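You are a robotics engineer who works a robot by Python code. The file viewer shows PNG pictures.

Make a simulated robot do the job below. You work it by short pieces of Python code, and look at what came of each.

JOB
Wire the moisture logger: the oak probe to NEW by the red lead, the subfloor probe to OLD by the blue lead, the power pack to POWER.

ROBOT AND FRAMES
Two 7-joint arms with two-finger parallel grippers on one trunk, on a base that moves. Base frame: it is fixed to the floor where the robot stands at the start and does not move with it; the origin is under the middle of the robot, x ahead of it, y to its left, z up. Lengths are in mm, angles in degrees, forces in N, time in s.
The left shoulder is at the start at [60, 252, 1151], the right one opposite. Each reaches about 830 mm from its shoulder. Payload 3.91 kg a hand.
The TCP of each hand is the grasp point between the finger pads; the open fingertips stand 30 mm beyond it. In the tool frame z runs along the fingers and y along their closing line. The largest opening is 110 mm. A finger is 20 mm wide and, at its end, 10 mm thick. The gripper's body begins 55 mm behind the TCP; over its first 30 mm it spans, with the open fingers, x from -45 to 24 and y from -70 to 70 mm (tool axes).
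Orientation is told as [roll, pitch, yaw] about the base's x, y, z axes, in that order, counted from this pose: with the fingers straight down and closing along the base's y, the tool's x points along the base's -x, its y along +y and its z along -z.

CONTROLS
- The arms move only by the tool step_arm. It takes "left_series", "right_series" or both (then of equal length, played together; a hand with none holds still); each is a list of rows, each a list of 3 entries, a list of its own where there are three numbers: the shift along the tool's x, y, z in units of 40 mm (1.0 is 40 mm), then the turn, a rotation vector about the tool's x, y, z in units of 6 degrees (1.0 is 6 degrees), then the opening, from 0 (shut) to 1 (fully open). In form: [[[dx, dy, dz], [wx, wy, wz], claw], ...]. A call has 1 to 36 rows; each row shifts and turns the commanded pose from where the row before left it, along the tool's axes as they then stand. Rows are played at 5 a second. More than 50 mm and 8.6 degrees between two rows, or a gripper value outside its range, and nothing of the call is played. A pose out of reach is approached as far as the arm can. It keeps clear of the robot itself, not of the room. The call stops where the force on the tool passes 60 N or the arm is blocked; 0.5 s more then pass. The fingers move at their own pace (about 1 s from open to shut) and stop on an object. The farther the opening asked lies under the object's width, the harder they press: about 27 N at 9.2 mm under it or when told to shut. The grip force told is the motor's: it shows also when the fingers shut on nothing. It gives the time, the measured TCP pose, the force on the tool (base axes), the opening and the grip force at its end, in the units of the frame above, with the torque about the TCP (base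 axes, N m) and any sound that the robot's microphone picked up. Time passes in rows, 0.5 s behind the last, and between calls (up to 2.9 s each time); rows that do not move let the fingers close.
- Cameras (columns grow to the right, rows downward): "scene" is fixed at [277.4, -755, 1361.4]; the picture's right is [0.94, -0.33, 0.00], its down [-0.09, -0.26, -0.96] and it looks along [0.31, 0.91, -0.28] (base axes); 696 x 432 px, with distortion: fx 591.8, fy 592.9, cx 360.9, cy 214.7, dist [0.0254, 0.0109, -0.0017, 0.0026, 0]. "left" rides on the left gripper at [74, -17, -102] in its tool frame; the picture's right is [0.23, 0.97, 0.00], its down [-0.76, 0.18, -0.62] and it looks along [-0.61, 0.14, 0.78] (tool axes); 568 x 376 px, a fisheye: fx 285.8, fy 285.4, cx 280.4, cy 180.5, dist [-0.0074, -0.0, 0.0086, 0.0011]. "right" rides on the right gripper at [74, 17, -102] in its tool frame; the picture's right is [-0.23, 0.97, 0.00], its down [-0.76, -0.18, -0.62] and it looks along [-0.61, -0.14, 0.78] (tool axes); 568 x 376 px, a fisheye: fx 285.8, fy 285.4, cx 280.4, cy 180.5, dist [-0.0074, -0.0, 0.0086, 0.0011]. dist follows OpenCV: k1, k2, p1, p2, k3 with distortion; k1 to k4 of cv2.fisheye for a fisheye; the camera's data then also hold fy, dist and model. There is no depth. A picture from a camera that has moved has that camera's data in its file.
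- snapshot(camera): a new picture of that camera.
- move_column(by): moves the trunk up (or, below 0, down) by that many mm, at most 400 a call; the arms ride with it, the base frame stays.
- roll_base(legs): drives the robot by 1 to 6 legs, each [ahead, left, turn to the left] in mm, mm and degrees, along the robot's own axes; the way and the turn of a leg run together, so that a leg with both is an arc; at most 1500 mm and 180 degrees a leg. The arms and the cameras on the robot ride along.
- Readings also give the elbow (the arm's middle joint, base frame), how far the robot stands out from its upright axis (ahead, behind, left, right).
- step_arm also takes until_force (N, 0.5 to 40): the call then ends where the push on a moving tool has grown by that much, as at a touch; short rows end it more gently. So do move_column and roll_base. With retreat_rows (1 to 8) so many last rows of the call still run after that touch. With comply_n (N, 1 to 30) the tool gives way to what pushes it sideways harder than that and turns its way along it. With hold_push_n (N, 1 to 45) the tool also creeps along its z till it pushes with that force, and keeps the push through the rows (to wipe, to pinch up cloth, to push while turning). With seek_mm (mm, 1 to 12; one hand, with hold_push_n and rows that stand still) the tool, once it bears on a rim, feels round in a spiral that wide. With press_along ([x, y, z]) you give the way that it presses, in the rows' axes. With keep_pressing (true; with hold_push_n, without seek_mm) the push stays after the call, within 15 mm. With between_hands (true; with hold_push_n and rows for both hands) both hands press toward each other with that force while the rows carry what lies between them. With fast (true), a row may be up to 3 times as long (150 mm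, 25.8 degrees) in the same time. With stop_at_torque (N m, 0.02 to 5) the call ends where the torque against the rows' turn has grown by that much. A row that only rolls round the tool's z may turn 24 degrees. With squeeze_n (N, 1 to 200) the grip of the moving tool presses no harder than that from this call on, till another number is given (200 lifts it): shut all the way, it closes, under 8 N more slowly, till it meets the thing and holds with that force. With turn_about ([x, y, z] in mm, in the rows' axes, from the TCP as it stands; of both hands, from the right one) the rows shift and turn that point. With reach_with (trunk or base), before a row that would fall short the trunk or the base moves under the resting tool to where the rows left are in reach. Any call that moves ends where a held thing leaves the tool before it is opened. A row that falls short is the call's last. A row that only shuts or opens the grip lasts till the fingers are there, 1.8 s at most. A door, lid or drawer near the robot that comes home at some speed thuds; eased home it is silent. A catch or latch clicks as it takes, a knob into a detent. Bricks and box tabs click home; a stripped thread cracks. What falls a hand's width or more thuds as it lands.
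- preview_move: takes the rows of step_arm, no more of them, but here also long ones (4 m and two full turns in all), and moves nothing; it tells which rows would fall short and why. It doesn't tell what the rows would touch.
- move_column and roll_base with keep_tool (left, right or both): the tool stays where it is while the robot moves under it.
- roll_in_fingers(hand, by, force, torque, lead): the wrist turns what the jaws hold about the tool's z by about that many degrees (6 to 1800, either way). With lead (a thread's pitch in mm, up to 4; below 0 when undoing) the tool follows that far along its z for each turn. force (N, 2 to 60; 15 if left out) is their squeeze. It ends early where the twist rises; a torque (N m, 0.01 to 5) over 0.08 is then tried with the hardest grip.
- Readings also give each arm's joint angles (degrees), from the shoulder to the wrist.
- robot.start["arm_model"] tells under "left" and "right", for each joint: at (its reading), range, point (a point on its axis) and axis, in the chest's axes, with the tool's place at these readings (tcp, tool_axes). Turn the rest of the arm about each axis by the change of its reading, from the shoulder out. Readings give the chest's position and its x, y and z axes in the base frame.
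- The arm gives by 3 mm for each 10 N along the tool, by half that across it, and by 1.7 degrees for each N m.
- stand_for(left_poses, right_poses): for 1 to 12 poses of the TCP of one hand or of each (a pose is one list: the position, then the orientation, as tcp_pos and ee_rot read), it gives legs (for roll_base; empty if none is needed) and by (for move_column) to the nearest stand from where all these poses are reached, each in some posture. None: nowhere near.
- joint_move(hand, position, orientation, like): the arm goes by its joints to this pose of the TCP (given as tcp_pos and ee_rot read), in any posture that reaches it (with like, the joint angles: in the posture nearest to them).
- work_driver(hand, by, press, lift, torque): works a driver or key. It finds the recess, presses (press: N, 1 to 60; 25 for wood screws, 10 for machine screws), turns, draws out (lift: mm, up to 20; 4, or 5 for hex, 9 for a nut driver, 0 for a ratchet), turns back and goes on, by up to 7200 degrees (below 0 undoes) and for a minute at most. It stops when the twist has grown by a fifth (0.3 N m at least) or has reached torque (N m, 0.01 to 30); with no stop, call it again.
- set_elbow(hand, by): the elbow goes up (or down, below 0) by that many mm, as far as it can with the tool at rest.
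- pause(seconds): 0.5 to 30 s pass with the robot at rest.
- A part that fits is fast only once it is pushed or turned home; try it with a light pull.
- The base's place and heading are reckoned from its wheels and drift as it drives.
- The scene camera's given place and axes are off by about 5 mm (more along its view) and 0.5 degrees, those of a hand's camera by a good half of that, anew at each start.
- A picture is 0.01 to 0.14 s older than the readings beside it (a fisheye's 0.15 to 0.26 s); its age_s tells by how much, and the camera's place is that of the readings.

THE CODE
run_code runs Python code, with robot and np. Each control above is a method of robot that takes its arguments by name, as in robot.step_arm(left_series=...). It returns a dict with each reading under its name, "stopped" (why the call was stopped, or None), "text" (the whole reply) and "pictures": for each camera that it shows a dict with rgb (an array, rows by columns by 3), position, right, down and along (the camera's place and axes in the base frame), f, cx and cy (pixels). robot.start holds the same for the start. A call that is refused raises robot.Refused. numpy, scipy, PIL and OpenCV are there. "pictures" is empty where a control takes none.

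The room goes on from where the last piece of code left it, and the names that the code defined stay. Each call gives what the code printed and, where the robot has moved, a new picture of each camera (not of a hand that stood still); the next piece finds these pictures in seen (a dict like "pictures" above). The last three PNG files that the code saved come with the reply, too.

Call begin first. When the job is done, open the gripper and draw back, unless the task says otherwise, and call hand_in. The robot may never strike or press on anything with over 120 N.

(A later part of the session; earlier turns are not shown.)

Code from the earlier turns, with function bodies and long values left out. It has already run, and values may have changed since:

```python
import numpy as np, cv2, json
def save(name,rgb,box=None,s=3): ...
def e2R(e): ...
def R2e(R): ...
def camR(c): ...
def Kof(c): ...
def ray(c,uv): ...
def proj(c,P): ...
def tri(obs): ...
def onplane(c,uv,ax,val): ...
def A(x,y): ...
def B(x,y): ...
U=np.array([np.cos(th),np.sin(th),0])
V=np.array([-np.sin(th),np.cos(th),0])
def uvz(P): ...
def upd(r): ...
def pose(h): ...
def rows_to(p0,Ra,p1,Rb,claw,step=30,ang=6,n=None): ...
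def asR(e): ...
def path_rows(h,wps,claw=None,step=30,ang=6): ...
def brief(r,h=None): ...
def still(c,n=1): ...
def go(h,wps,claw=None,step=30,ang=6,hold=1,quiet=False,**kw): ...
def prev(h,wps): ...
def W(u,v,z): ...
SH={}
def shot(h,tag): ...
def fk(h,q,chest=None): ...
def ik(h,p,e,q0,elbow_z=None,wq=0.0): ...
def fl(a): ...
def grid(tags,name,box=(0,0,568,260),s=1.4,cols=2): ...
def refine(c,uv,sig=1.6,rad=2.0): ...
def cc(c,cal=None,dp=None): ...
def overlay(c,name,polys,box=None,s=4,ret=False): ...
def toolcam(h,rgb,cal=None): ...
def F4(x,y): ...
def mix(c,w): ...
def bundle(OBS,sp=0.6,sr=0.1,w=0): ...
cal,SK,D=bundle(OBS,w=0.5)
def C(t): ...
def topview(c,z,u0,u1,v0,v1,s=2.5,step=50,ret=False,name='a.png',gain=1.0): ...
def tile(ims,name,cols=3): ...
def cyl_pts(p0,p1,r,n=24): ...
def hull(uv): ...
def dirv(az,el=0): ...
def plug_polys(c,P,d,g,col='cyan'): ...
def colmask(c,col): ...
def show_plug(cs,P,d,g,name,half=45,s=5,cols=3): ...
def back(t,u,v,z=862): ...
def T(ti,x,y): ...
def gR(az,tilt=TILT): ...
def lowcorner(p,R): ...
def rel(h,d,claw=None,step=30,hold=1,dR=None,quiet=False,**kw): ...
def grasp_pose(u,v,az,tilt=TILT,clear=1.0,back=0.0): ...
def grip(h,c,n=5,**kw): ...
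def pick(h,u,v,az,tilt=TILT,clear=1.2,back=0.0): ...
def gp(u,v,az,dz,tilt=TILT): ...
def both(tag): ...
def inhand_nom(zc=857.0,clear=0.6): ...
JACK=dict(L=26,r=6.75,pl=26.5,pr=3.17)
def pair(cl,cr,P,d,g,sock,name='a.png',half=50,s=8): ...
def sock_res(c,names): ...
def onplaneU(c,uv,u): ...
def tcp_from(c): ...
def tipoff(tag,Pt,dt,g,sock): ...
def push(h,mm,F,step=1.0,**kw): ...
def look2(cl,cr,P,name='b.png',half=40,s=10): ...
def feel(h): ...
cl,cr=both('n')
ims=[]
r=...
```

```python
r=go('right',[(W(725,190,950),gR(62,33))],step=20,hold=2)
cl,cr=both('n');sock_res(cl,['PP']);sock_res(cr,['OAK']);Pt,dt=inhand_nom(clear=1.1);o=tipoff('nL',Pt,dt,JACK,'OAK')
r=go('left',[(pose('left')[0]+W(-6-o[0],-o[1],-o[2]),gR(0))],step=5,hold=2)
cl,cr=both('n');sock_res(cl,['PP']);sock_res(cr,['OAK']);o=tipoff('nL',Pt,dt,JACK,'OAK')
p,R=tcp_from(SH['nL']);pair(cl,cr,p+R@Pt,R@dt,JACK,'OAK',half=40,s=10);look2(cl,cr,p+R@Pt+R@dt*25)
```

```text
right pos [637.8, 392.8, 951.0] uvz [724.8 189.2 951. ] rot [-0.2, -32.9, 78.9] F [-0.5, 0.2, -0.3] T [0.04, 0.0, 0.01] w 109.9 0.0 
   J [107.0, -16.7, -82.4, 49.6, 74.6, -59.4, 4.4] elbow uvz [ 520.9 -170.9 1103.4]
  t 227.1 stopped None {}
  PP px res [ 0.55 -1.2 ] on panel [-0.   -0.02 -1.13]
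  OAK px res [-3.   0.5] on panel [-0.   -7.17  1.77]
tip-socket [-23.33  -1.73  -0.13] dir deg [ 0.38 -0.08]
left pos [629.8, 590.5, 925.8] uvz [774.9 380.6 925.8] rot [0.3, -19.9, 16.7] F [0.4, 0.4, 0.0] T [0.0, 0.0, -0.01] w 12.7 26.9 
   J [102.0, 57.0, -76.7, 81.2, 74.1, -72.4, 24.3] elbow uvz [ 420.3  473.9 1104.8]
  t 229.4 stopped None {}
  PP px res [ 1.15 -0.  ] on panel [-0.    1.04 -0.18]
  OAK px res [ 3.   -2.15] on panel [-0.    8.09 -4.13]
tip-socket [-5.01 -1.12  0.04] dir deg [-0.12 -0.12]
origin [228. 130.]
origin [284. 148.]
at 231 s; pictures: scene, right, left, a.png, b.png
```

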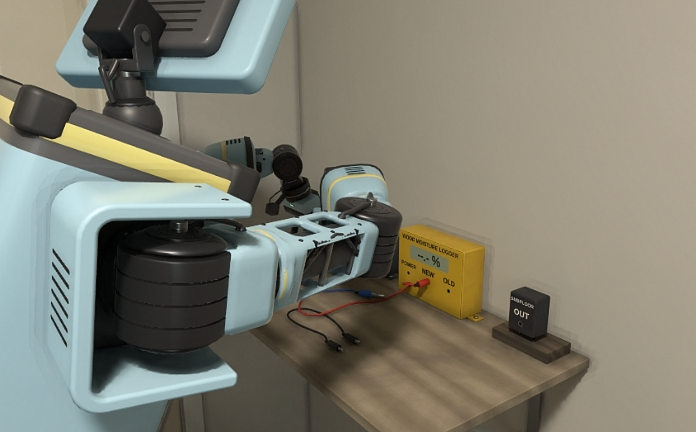

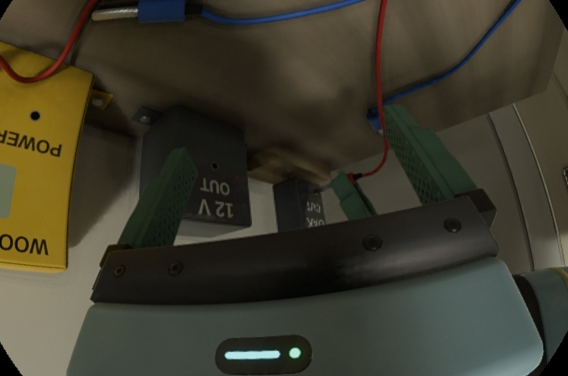

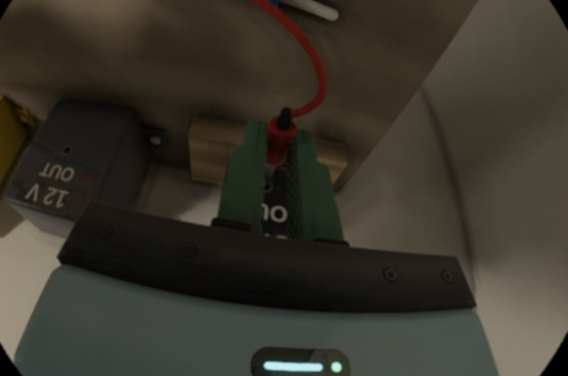

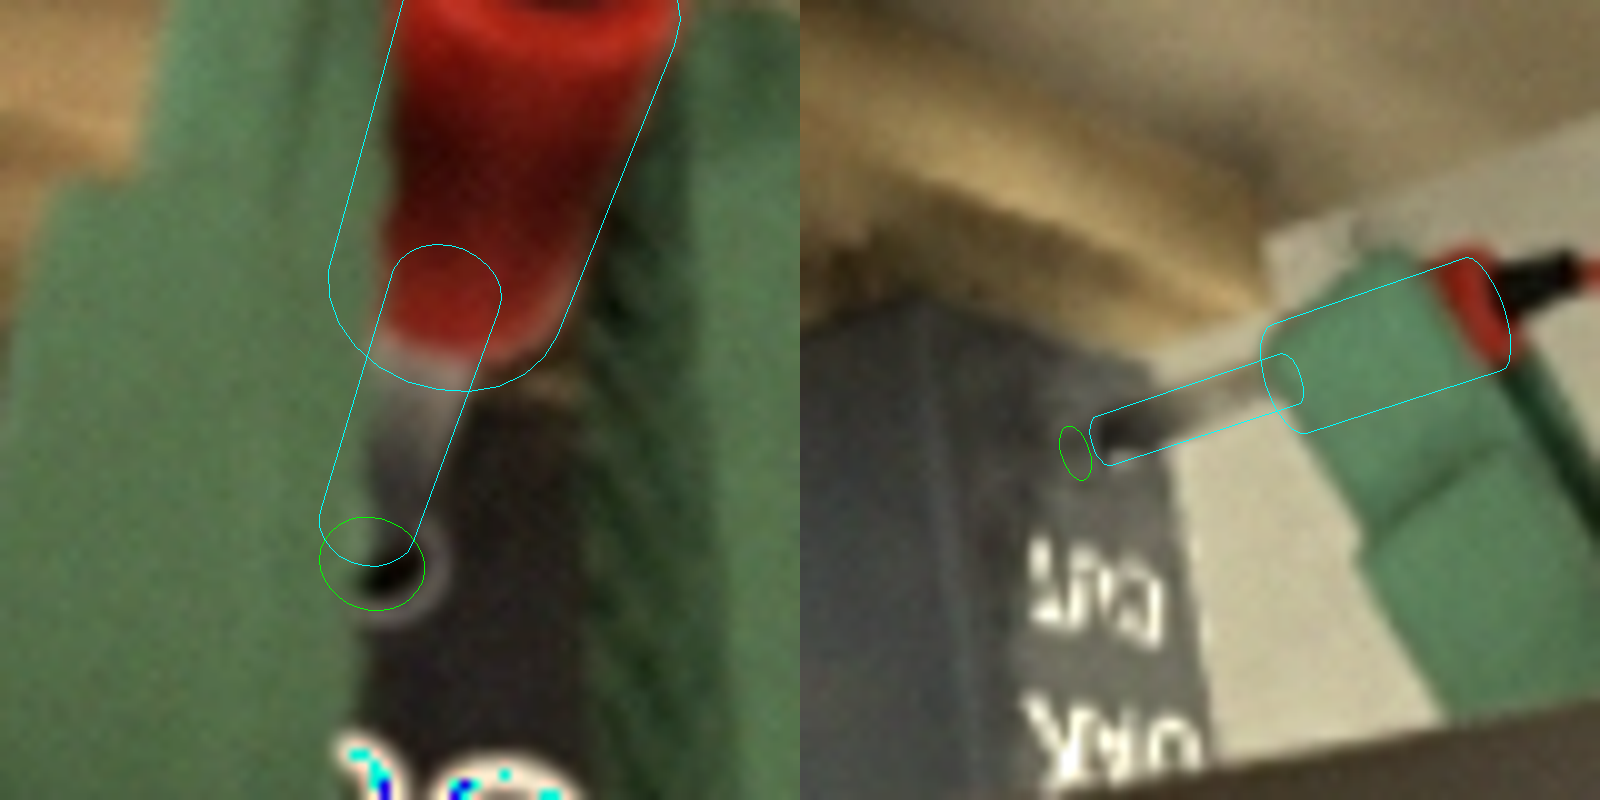

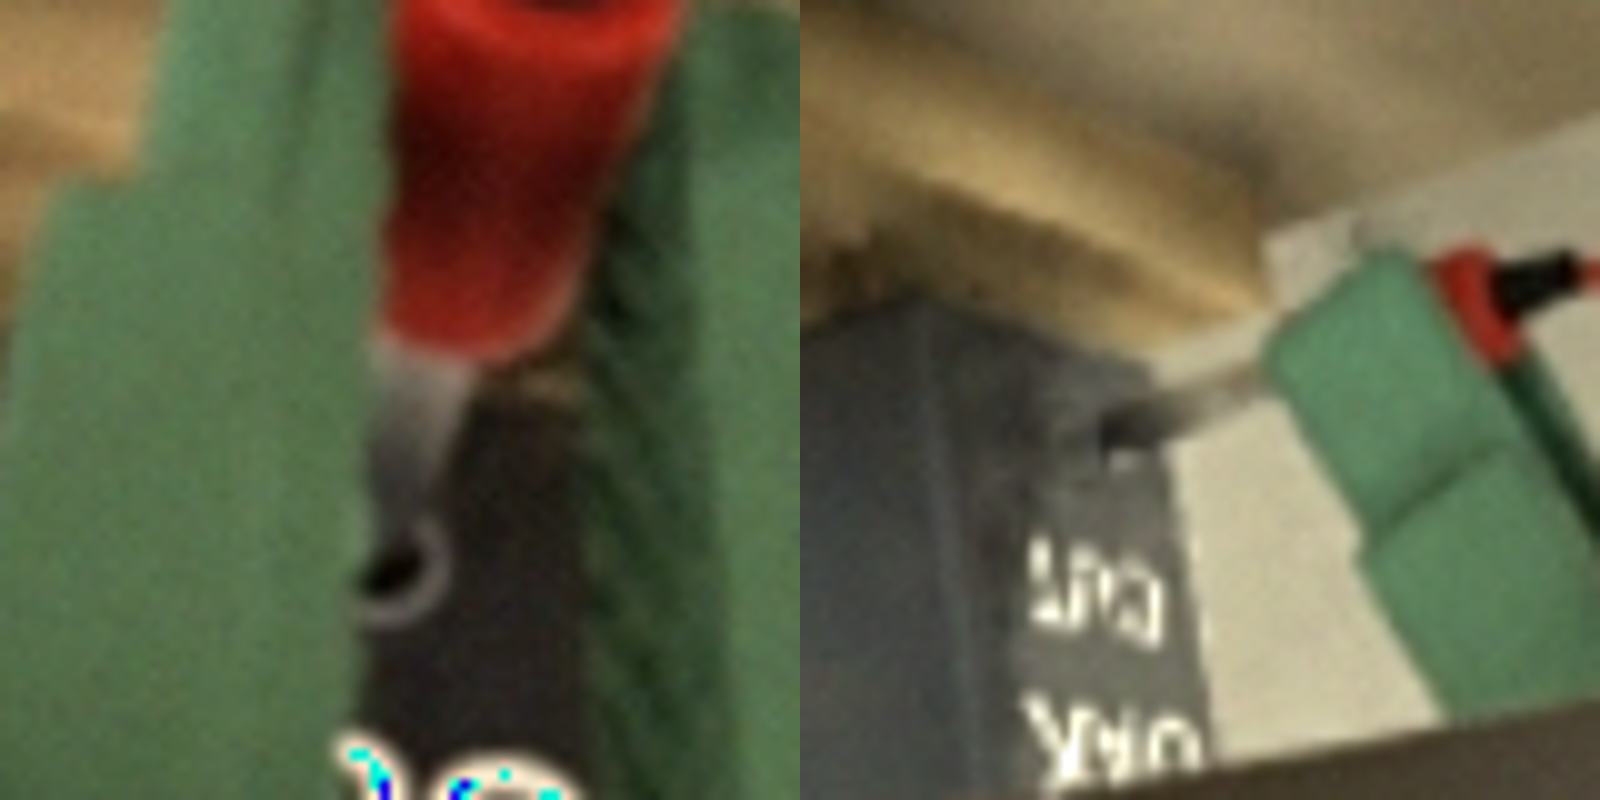

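```python
r=rel('left',(0,1.7,0),step=2)
r=push('left',12,5);f=feel('left')
cl,cr=both('n');look2(cl,cr,SK['OAK']-10*U)
```

```text
left pos [628.3, 592.5, 925.8] uvz [774.1 382.9 925.8] rot [0.3, -19.9, 16.7] F [-0.6, -0.2, -0.9] T [-0.02, -0.01, 0.0] w 12.7 26.5 
   J [101.9, 57.1, -76.7, 81.1, 74.2, -72.3, 24.1] elbow uvz [ 416.1  474.9 1105.6]
  t 231.0 stopped None {}
u,v,z [786.2 383.2 926.1] F uvz [ 0.5 -0.1 -0.2] T [-0.01, 0.01, 0.0] w 12.7 |  []
  feel [786.2 383.2 926.1] F [ 0.  -0.9  0.3] []
at 236 s; pictures: scene, left, b.png
```

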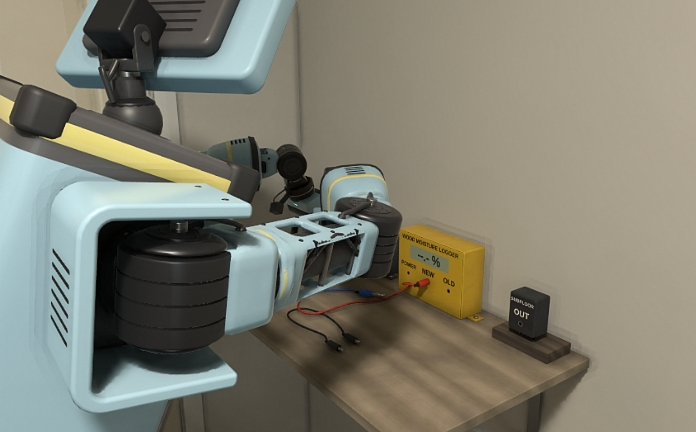

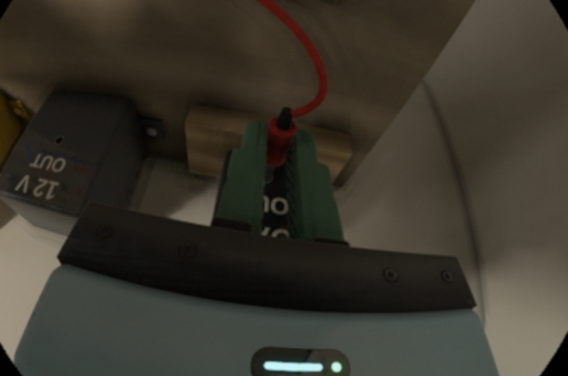

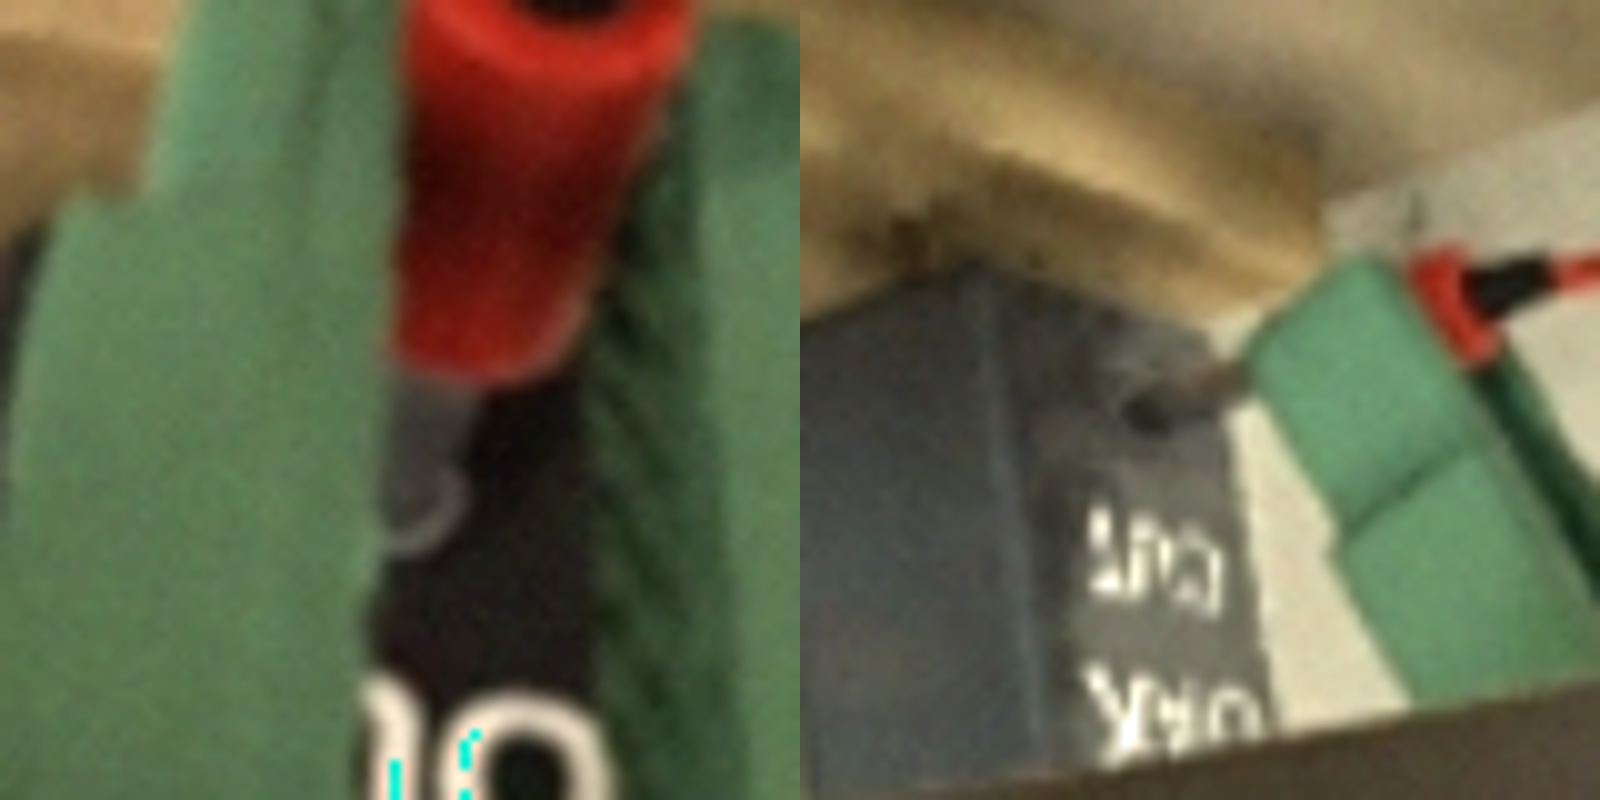

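```python
before=SH['nR']['rgb'].copy()
r=push('left',12,8)
r=push('left',12,10);f=feel('left')
cl,cr=both('n');look2(cl,cr,SK['OAK']-10*U)
```

```text
u,v,z [795.1 383.2 925.7] F uvz [-5.  -1.2 -2.1] T [-0.07, 0.19, -0.03] w 12.7 |  []
u,v,z [805.3 383.  927.2] F uvz [-8.8 -1.6 -2.6] T [-0.15, 0.27, -0.05] w 12.7 |  []
  feel [805.4 383.  927.2] F [-8.6 -2.  -2.4] []
at 243 s; pictures: scene, left, b.png
```

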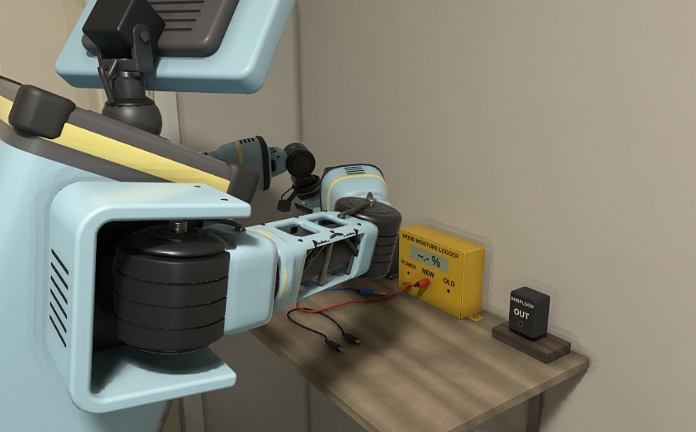

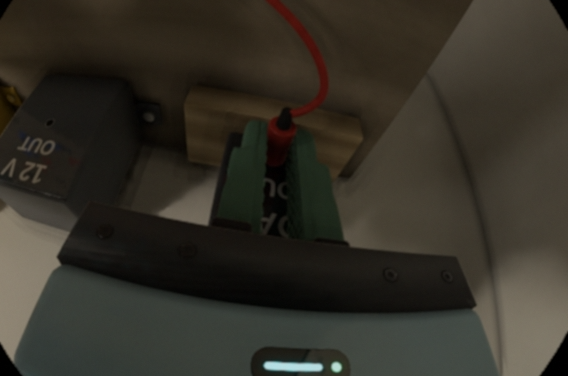

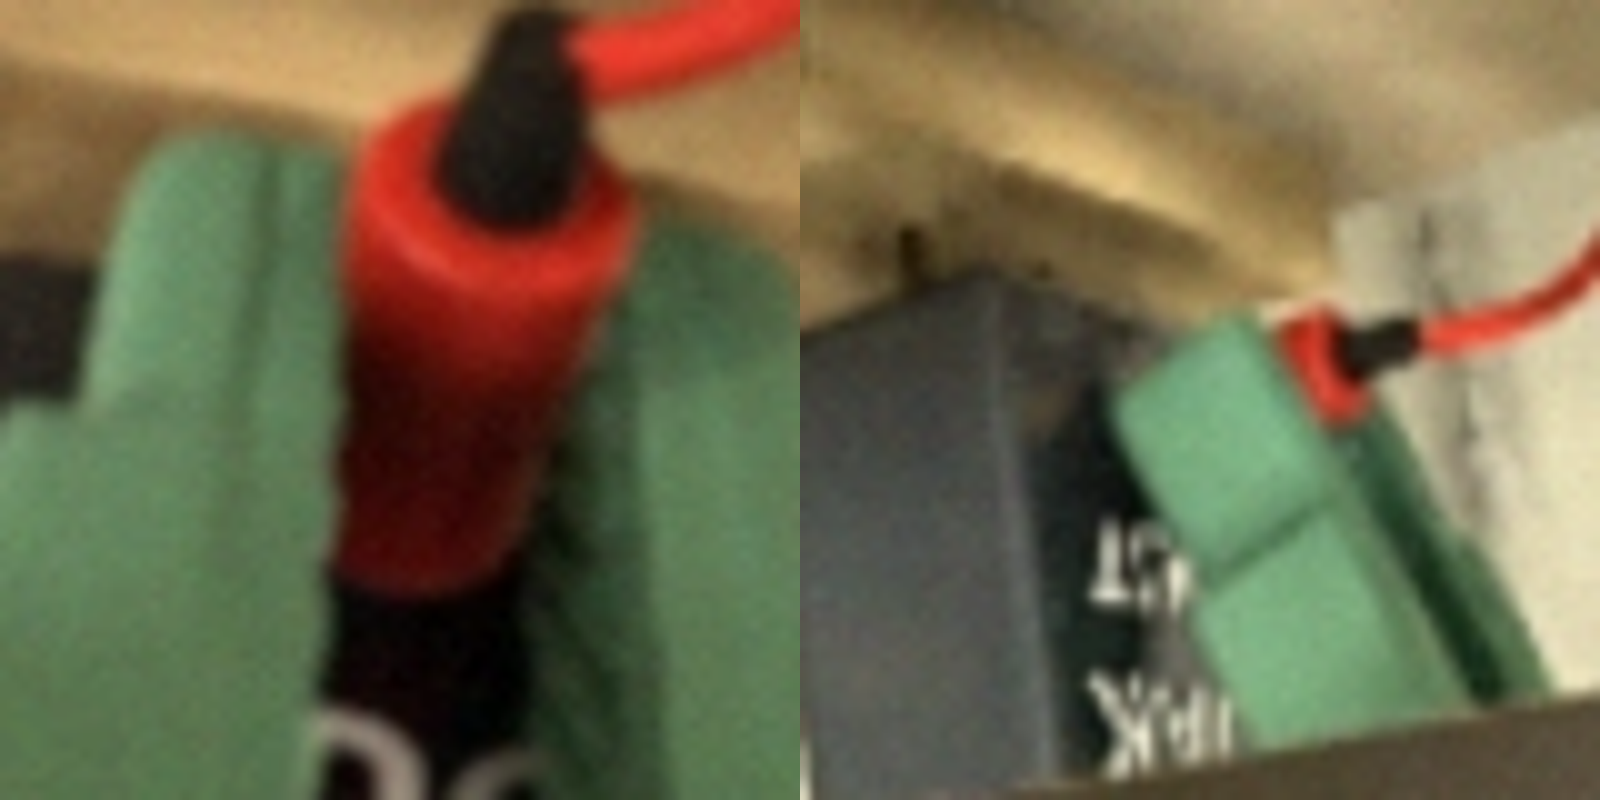

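```python
r=rel('left',(0,-0.3,-0.6),step=2,hold=0,quiet=True)
r=push('left',4,9,step=0.7);f=feel('left')
```

```text
u,v,z [808.4 382.7 925.9] F uvz [-8.3 -1.8 -0.6] T [-0.11, 0.22, -0.05] w 12.7 |  ['heard: snap']
  feel [808.4 382.7 925.9] F [-9.1 -1.6 -0.8] []
at 246 s; pictures: scene, left
```

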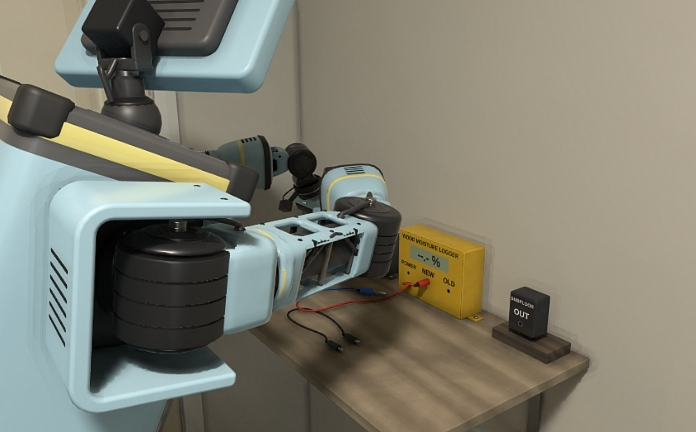

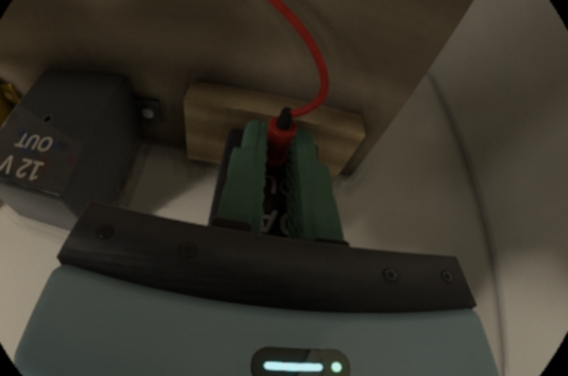

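```python
def tug(h,lim=2.0):
    f=feel(h)
    for i in range(10):
        if f[0]>lim: break
        r=rel(h,(-(1.3 if f[0]<-5 else 0.6),0,0),step=2,hold=0,quiet=True);hs=[l for l in r['text'].split('\n') if 'heard' in l]
        if hs: print(hs)
        f=feel(h)
    r=rel(h,(0.5,0,0),step=2,hold=0,quiet=True);return feel(h)
r=push('left',1.0,8,step=0.5);tug('left')
r=grip('left',0.24,4)
r=rel('left',(-4,0,18),step=6,quiet=True)
r=rel('left',(-30,0,25),step=12);cl,cr=both('n')
def seated(cl,cr,sock,g=JACK,name='a.png'):
    ims=[]
    for c in (cl,cr):
        m=np.round(proj(c,SK[sock]-12*U));cg=dict(c);cg['rgb']=np.clip(c['rgb']*1.4,0,255);ims.append(overlay(cg,None,plug_polys(c,SK[sock]+0.6*V-g['L']/2*U,U,g)[:1],(m[0]-45,m[1]-45,m[0]+45,m[1]+45),8,ret=True))
    tile(ims,name,2)
seated(cl,cr,'OAK')
r=go('right',[(W(690,80,1010),gR(55,25)),(W(620,-150,1030),gR(30,15))],quiet=True)
r=go('left',[(W(720,330,1010),gR(0,15)),(W(600,240,1030),gR(0,0))],claw=1.0,hold=2,quiet=True);shot('left','s')
topview(C('s'),853,480,880,-100,470,s=2.4,name='b.png',gain=1.3)
```

```text
u,v,z [808.4 382.7 926. ] F uvz [-13.   -1.2  -0.4] T [-0.15, 0.23, -0.05] w 12.7 |  []
  feel [808.5 382.6 926. ] F [-13.2  -1.6  -0.3] []
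  feel [808.4 382.7 925.9] F [-10.2  -1.9  -1.1] []
  feel [808.4 382.6 925.8] F [-6.  -0.4 -0.7] []
  feel [808.3 382.6 925.8] F [-4.4 -0.8 -0.9] []
  feel [808.3 382.5 925.7] F [-2.2  0.8 -0.2] []
  feel [808.2 382.6 925.6] F [ 0.1  0.1 -0.3] []
  feel [808.2 382.6 925.6] F [-0.4 -0.2 -0.2] []
  feel [808.  382.6 925.4] F [3.5 0.3 0. ] []
  feel [808.  382.6 925.4] F [ 3.5  1.2 -1.2] []
left pos [659.2, 602.4, 925.6] uvz [806.5 383.3 925.6] rot [0.0, -19.7, 17.0] F [0.4, 0.4, -0.3] T [0.01, -0.02, 0.02] w 26.7 0.1 
   J [103.6, 51.1, -77.5, 70.3, 75.6, -71.6, 19.2] elbow uvz [ 442.8  451.8 1106.6]
  t 259.9 stopped None {}
left pos [626.4, 592.7, 968.4] uvz [772.3 383.7 968.4] rot [0.0, -19.7, 17.0] F [-0.1, 0.1, -0.3] T [-0.01, 0.0, -0.01] w 26.7 0.1 
   J [105.8, 57.4, -75.4, 81.5, 76.2, -77.2, 23.4] elbow uvz [ 414.9  474.6 1122.8]
  t 262.5 stopped None {}
at 269 s; pictures: scene, right, left, a.png, b.png
```

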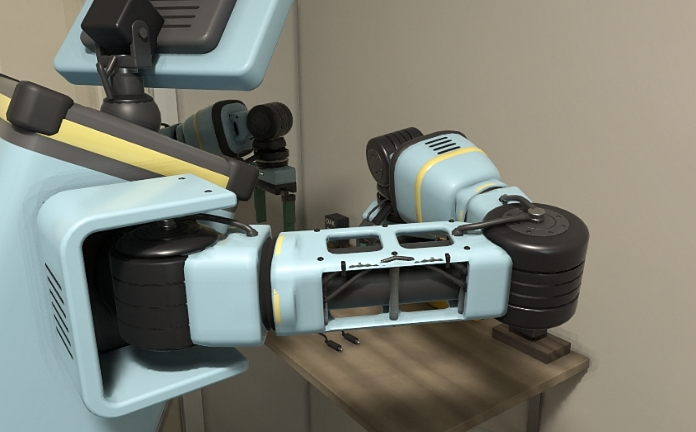

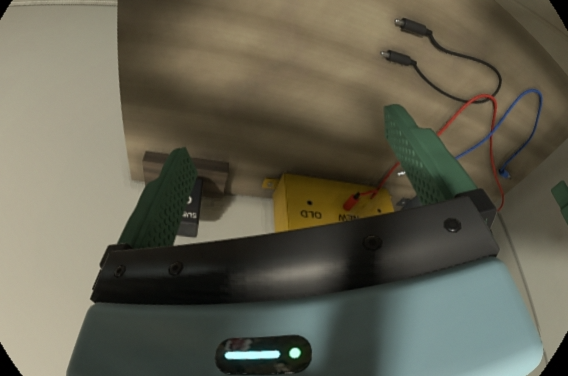

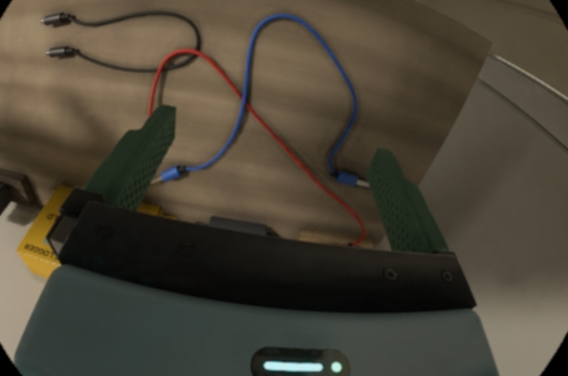

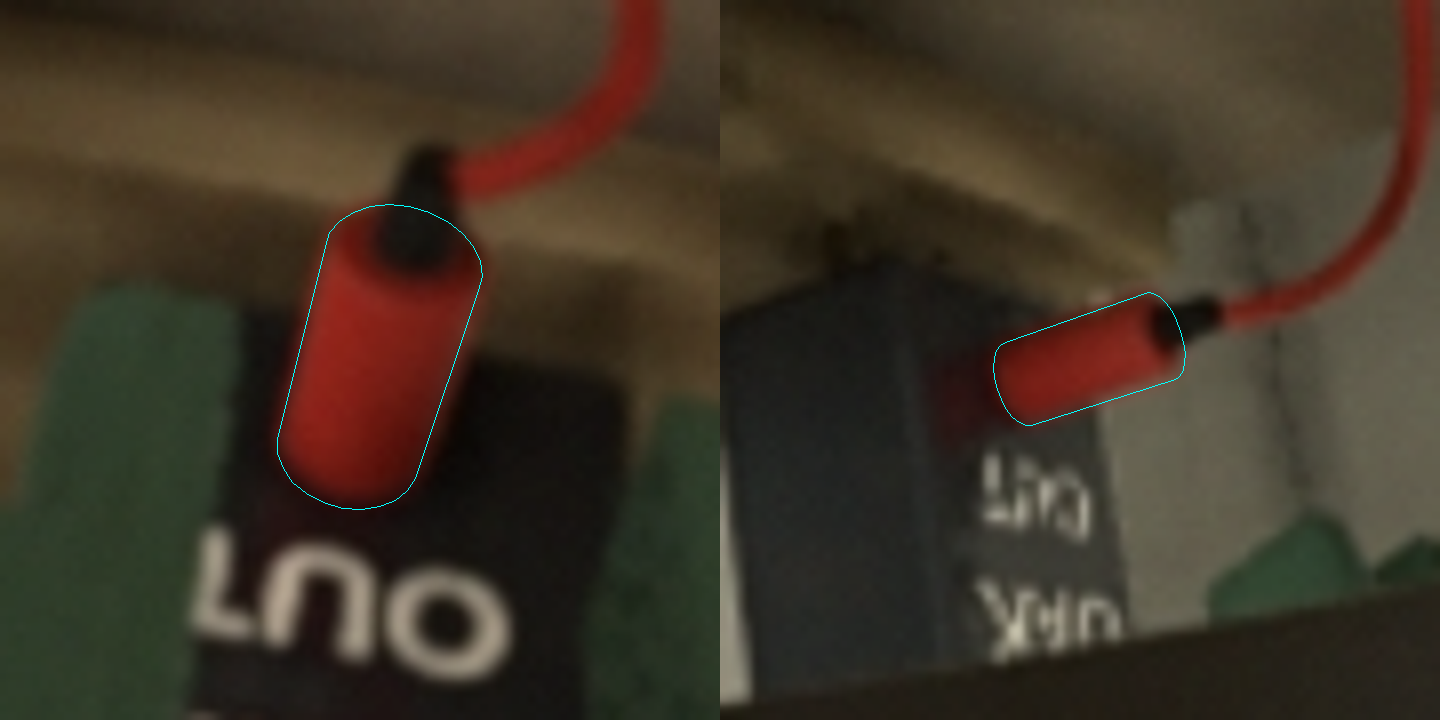

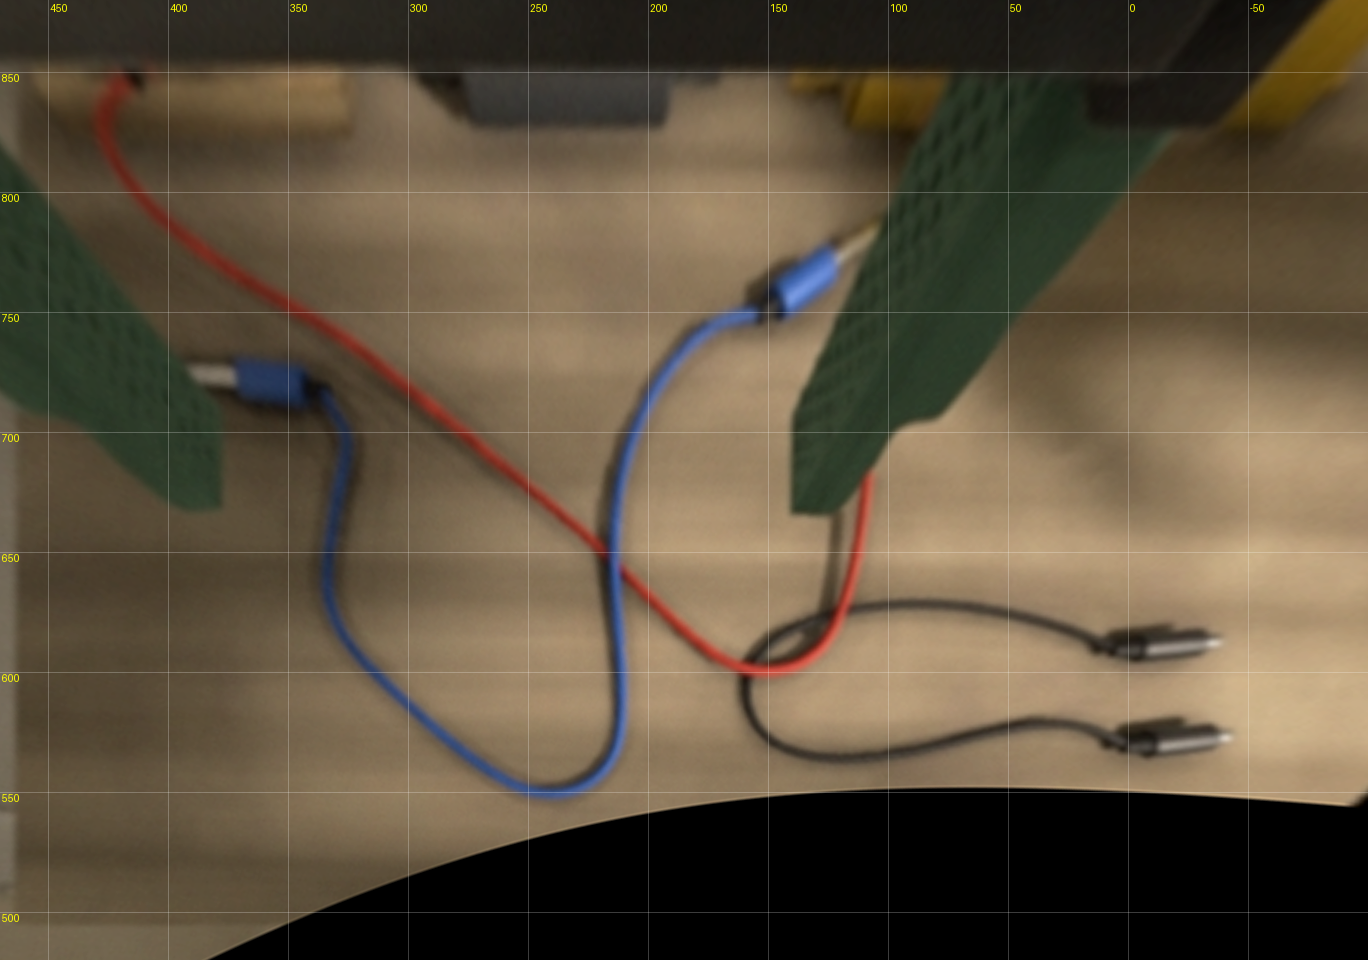

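```python
r=go('right',[(W(640,-290,1020),gR(10,20))],claw=0.27,quiet=True)
r=go('left',[(W(700,170,980),gR(-30,15)),gp(763,133,-53,40)],claw=0.27,hold=2);shot('left','g')
topview(C('g'),857,700,830,60,200,s=6,step=10,gain=1.4,name='b.png')
```

```text
left pos [682.2, 356.4, 923.0] uvz [756.6 141.4 923. ] rot [-0.1, -19.9, -36.1] F [-0.1, 0.0, -0.1] T [0.02, -0.02, 0.02] w 30.0 0.1 
   J [102.0, 38.6, -77.6, 86.8, 81.5, -73.3, -6.8] elbow uvz [ 486.4  395.3 1087.7]
  t 273.3 stopped None {}
at 273 s; pictures: scene, right, left, b.png
```

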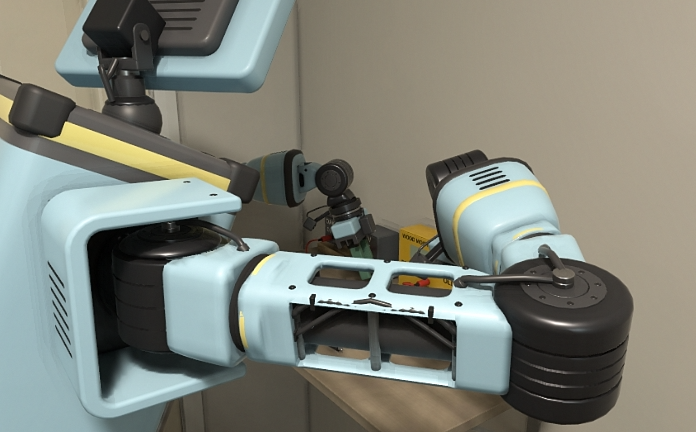

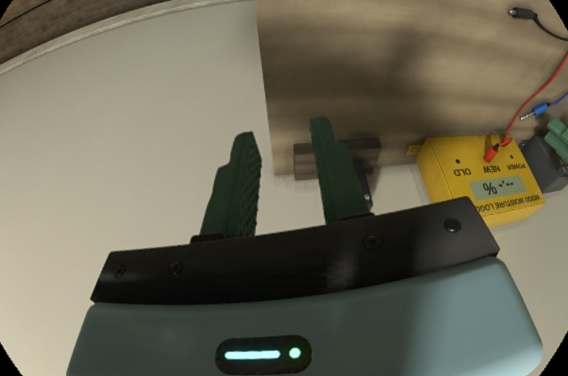

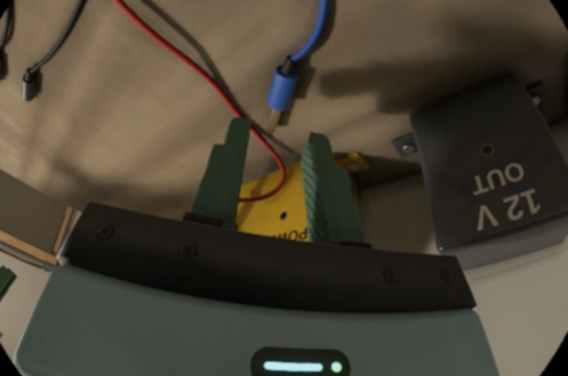

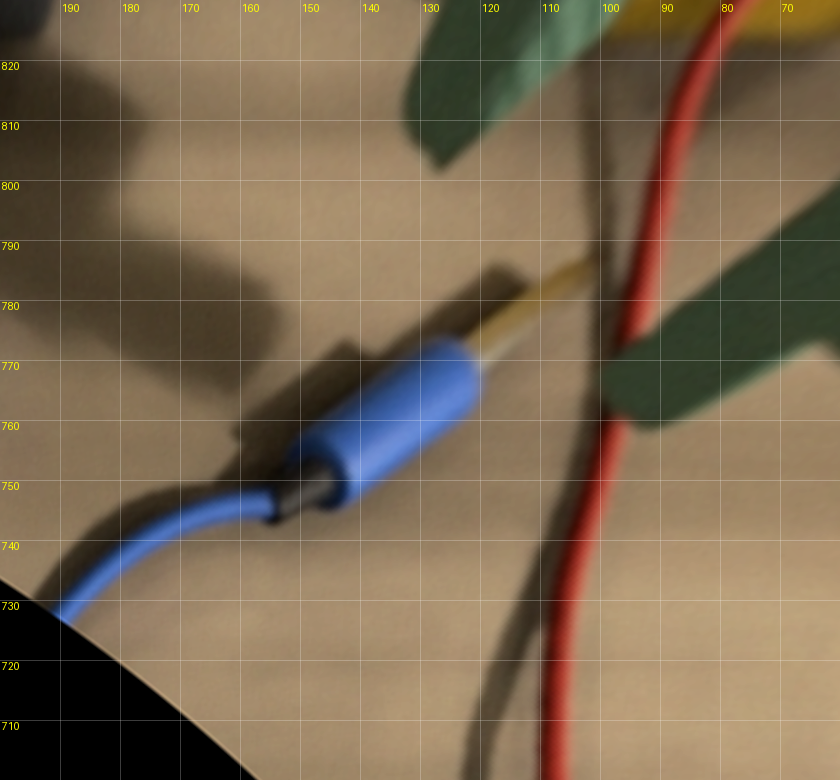

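```python
r=go('left',[gp(759.5,136,-53,25)],claw=0.22,quiet=True)
r=pick('left',759.3,136.2,-53)
if r['left_width']>10:
    r=go('left',[gp(748,151,-53,12),gp(735,150,-53,60),gp(700,50,-45,75),gp(690,-50,-35,30)],step=14,ang=4,quiet=True);shot('left','g1')
    r=go('left',[gp(690,-50,-35,8)],step=8,quiet=True)
    r=go('left',[gp(690,-50,-35,0.7)],step=2,hold=0,until_force=3)
    r=grip('left',0.27,4)
    r=rel('left',(0,0,45),step=15,quiet=True);shot('left','g0')
    r=go('left',[(W(610,150,1030),gR(0,0))],claw=1.0,hold=2,quiet=True);shot('left','s')
    topview(C('s'),853,480,880,-150,420,s=2.4,name='a.png',gain=1.3)
    topview(C('g0'),857,630,760,-120,20,s=6,step=10,gain=1.4,name='b.png')
```

```text
left pos [679.3, 359.0, 884.0] uvz [754.6 144.7 884. ] rot [0.0, -20.0, -36.4] F [0.3, -0.1, -0.7] T [0.0, 0.02, 0.04] w 24.1 0.1 
   J [98.1, 38.9, -78.4, 86.3, 79.1, -69.7, -7.8] elbow uvz [ 480.5  399.7 1072.1]
  t 275.9 stopped None {}
low corner 852.3890199431661
left pos [679.2, 359.1, 883.9] uvz [754.5 144.8 883.9] rot [0.0, -20.0, -36.4] F [0.2, -0.2, 0.1] T [0.0, 0.01, 0.0] w 12.4 27.1 
   J [98.1, 38.9, -78.3, 86.3, 79.1, -69.7, -7.8] elbow uvz [ 480.5  399.7 1072.1]
  t 277.3 stopped None {}
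left pos [665.0, 156.3, 883.9] uvz [681.6 -45.  883.9] rot [0.1, -20.1, -18.0] F [-0.2, -0.1, -0.3] T [0.03, 0.03, 0.0] w 12.4 27.2 
   J [99.4, 17.8, -84.5, 95.1, 61.2, -76.8, 42.6] elbow uvz [ 527.1  284.4 1060.3]
  t 284.3 stopped None {}
left pos [665.0, 156.3, 883.9] uvz [681.6 -45.  883.9] rot [0.1, -20.1, -18.0] F [0.1, -0.3, 0.2] T [0.01, 0.01, 0.03] w 29.3 0.0 
   J [99.4, 17.8, -84.5, 95.1, 61.2, -76.8, 42.6] elbow uvz [ 527.1  284.4 1060.3]
  t 285.5 stopped None {}
at 289 s; pictures: scene, left, a.png, b.png
```

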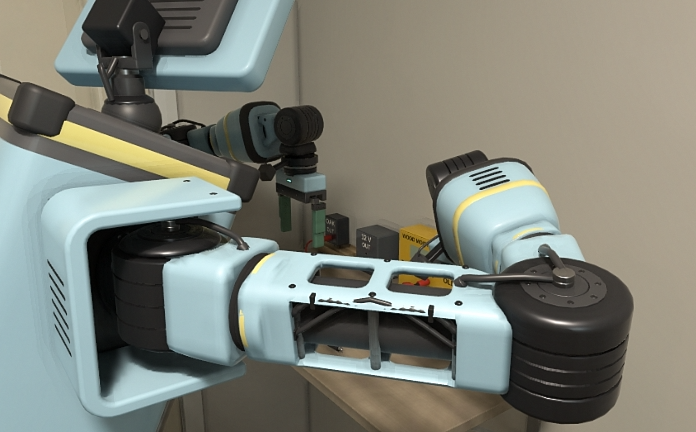

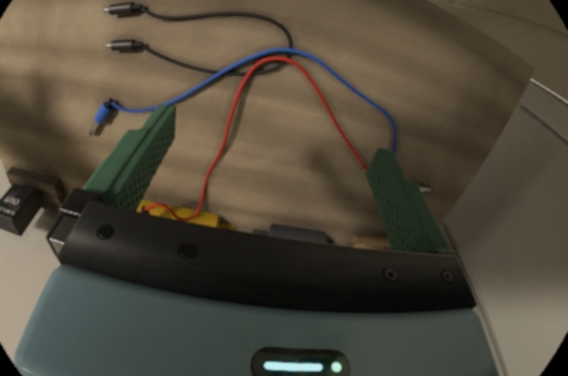

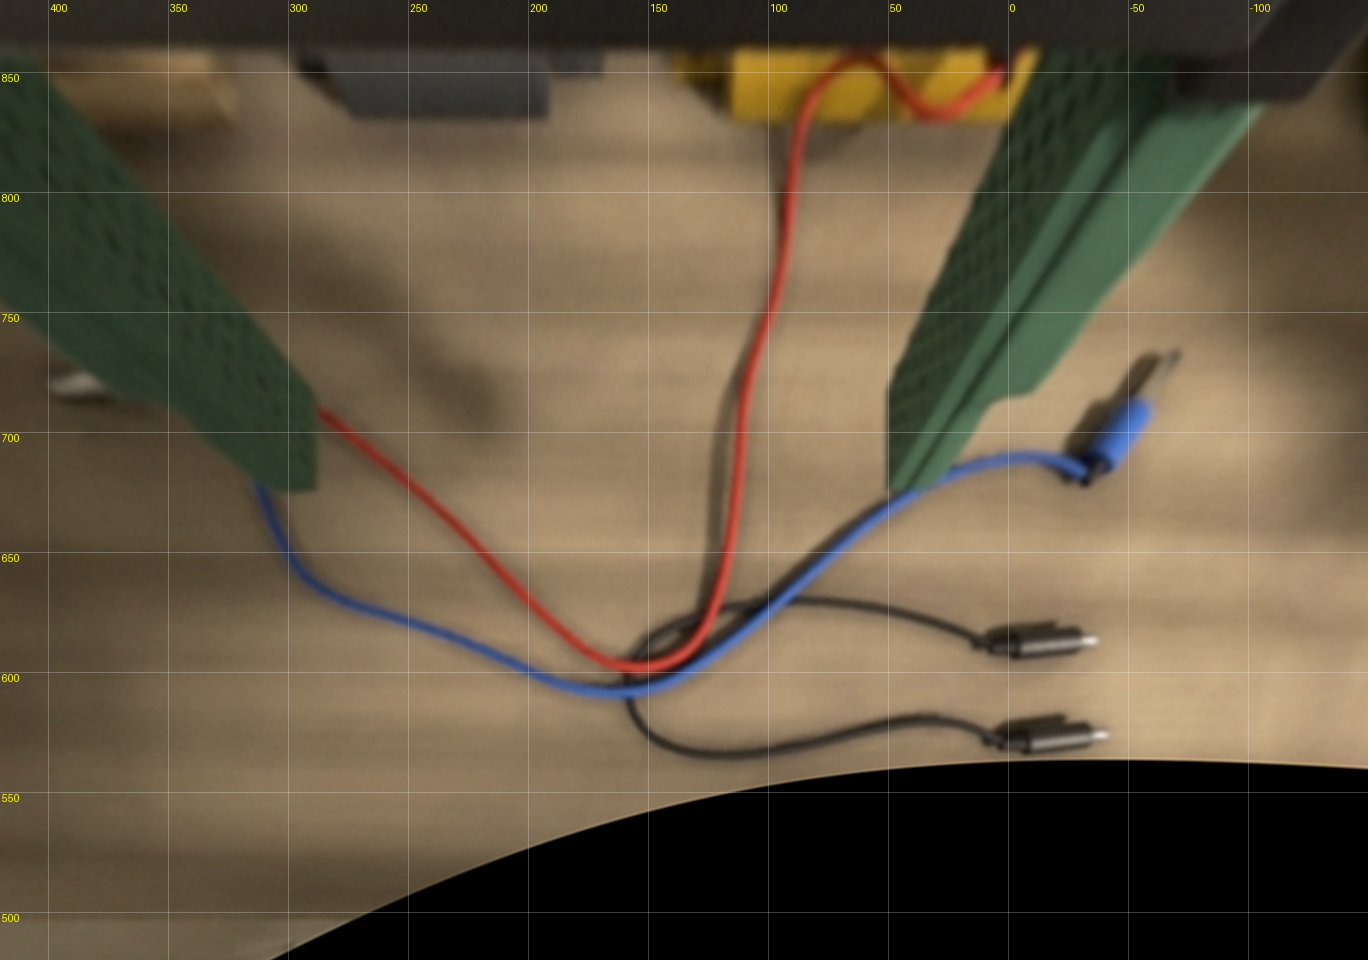

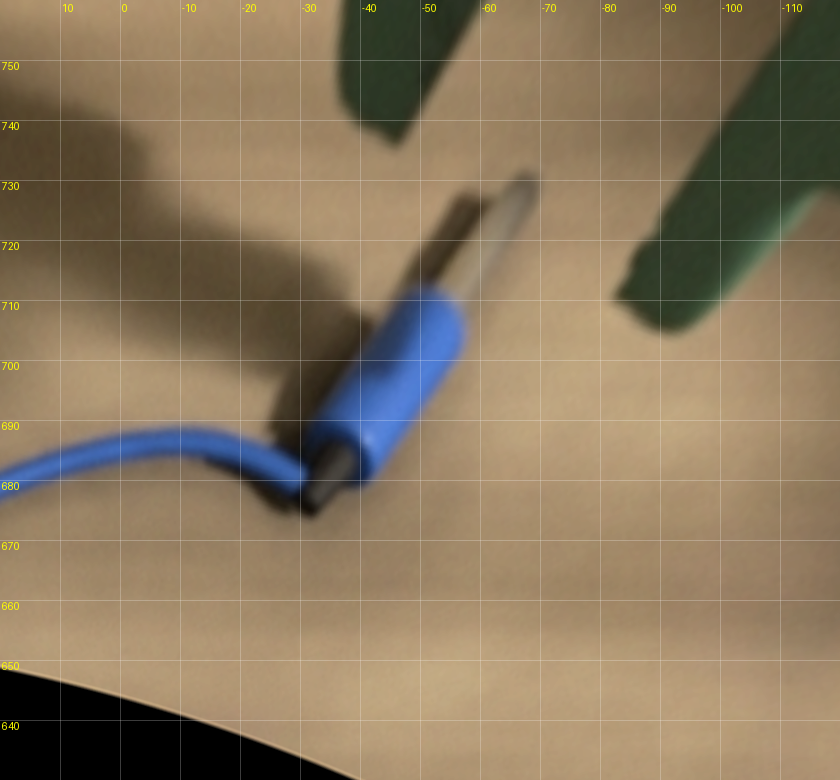

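```python
r=go('left',[(W(690,300,980),gR(50,15)),gp(720,358,85,40)],claw=0.22,hold=2);shot('left','g')
prev('right',[(W(670,-120,980),gR(-15,20)),gp(696,-44.3,-33,35),gp(696,-44.3,-33,0)])
r=go('right',[(W(670,-120,980),gR(-15,20)),gp(696,-44.3,-33,35)],claw=0.27,hold=2);shot('right','gr')
topview(C('g'),857,660,790,290,430,s=6,step=10,gain=1.7,name='a.png')
topview(C('gr'),857,630,760,-120,20,s=6,step=10,gain=1.4,name='b.png')
```

```text
left pos [585.4, 542.3, 923.2] uvz [718.4 347.4 923.2] rot [-0.2, -19.9, 102.3] F [0.0, 1.0, 0.5] T [0.01, -0.01, 0.0] w 24.6 0.2 
   J [106.7, 49.5, -84.1, 87.0, 67.1, -99.0, 121.3] elbow uvz [ 448.1  446.5 1110.6]
  t 292.5 stopped None {}
8 every row is in reach
right pos [669.0, 166.0, 917.2] uvz [688.3 -36.9 917.2] rot [0.2, -20.0, -16.2] F [0.2, 0.1, -0.5] T [-0.03, -0.03, 0.04] w 29.2 0.2 
   J [107.3, 6.1, -88.5, 85.0, 63.0, -97.1, 110.9] elbow uvz [ 545.2 -300.  1100.7]
  t 295.0 stopped None {}
at 295 s; pictures: scene, right, left, a.png, b.png
```

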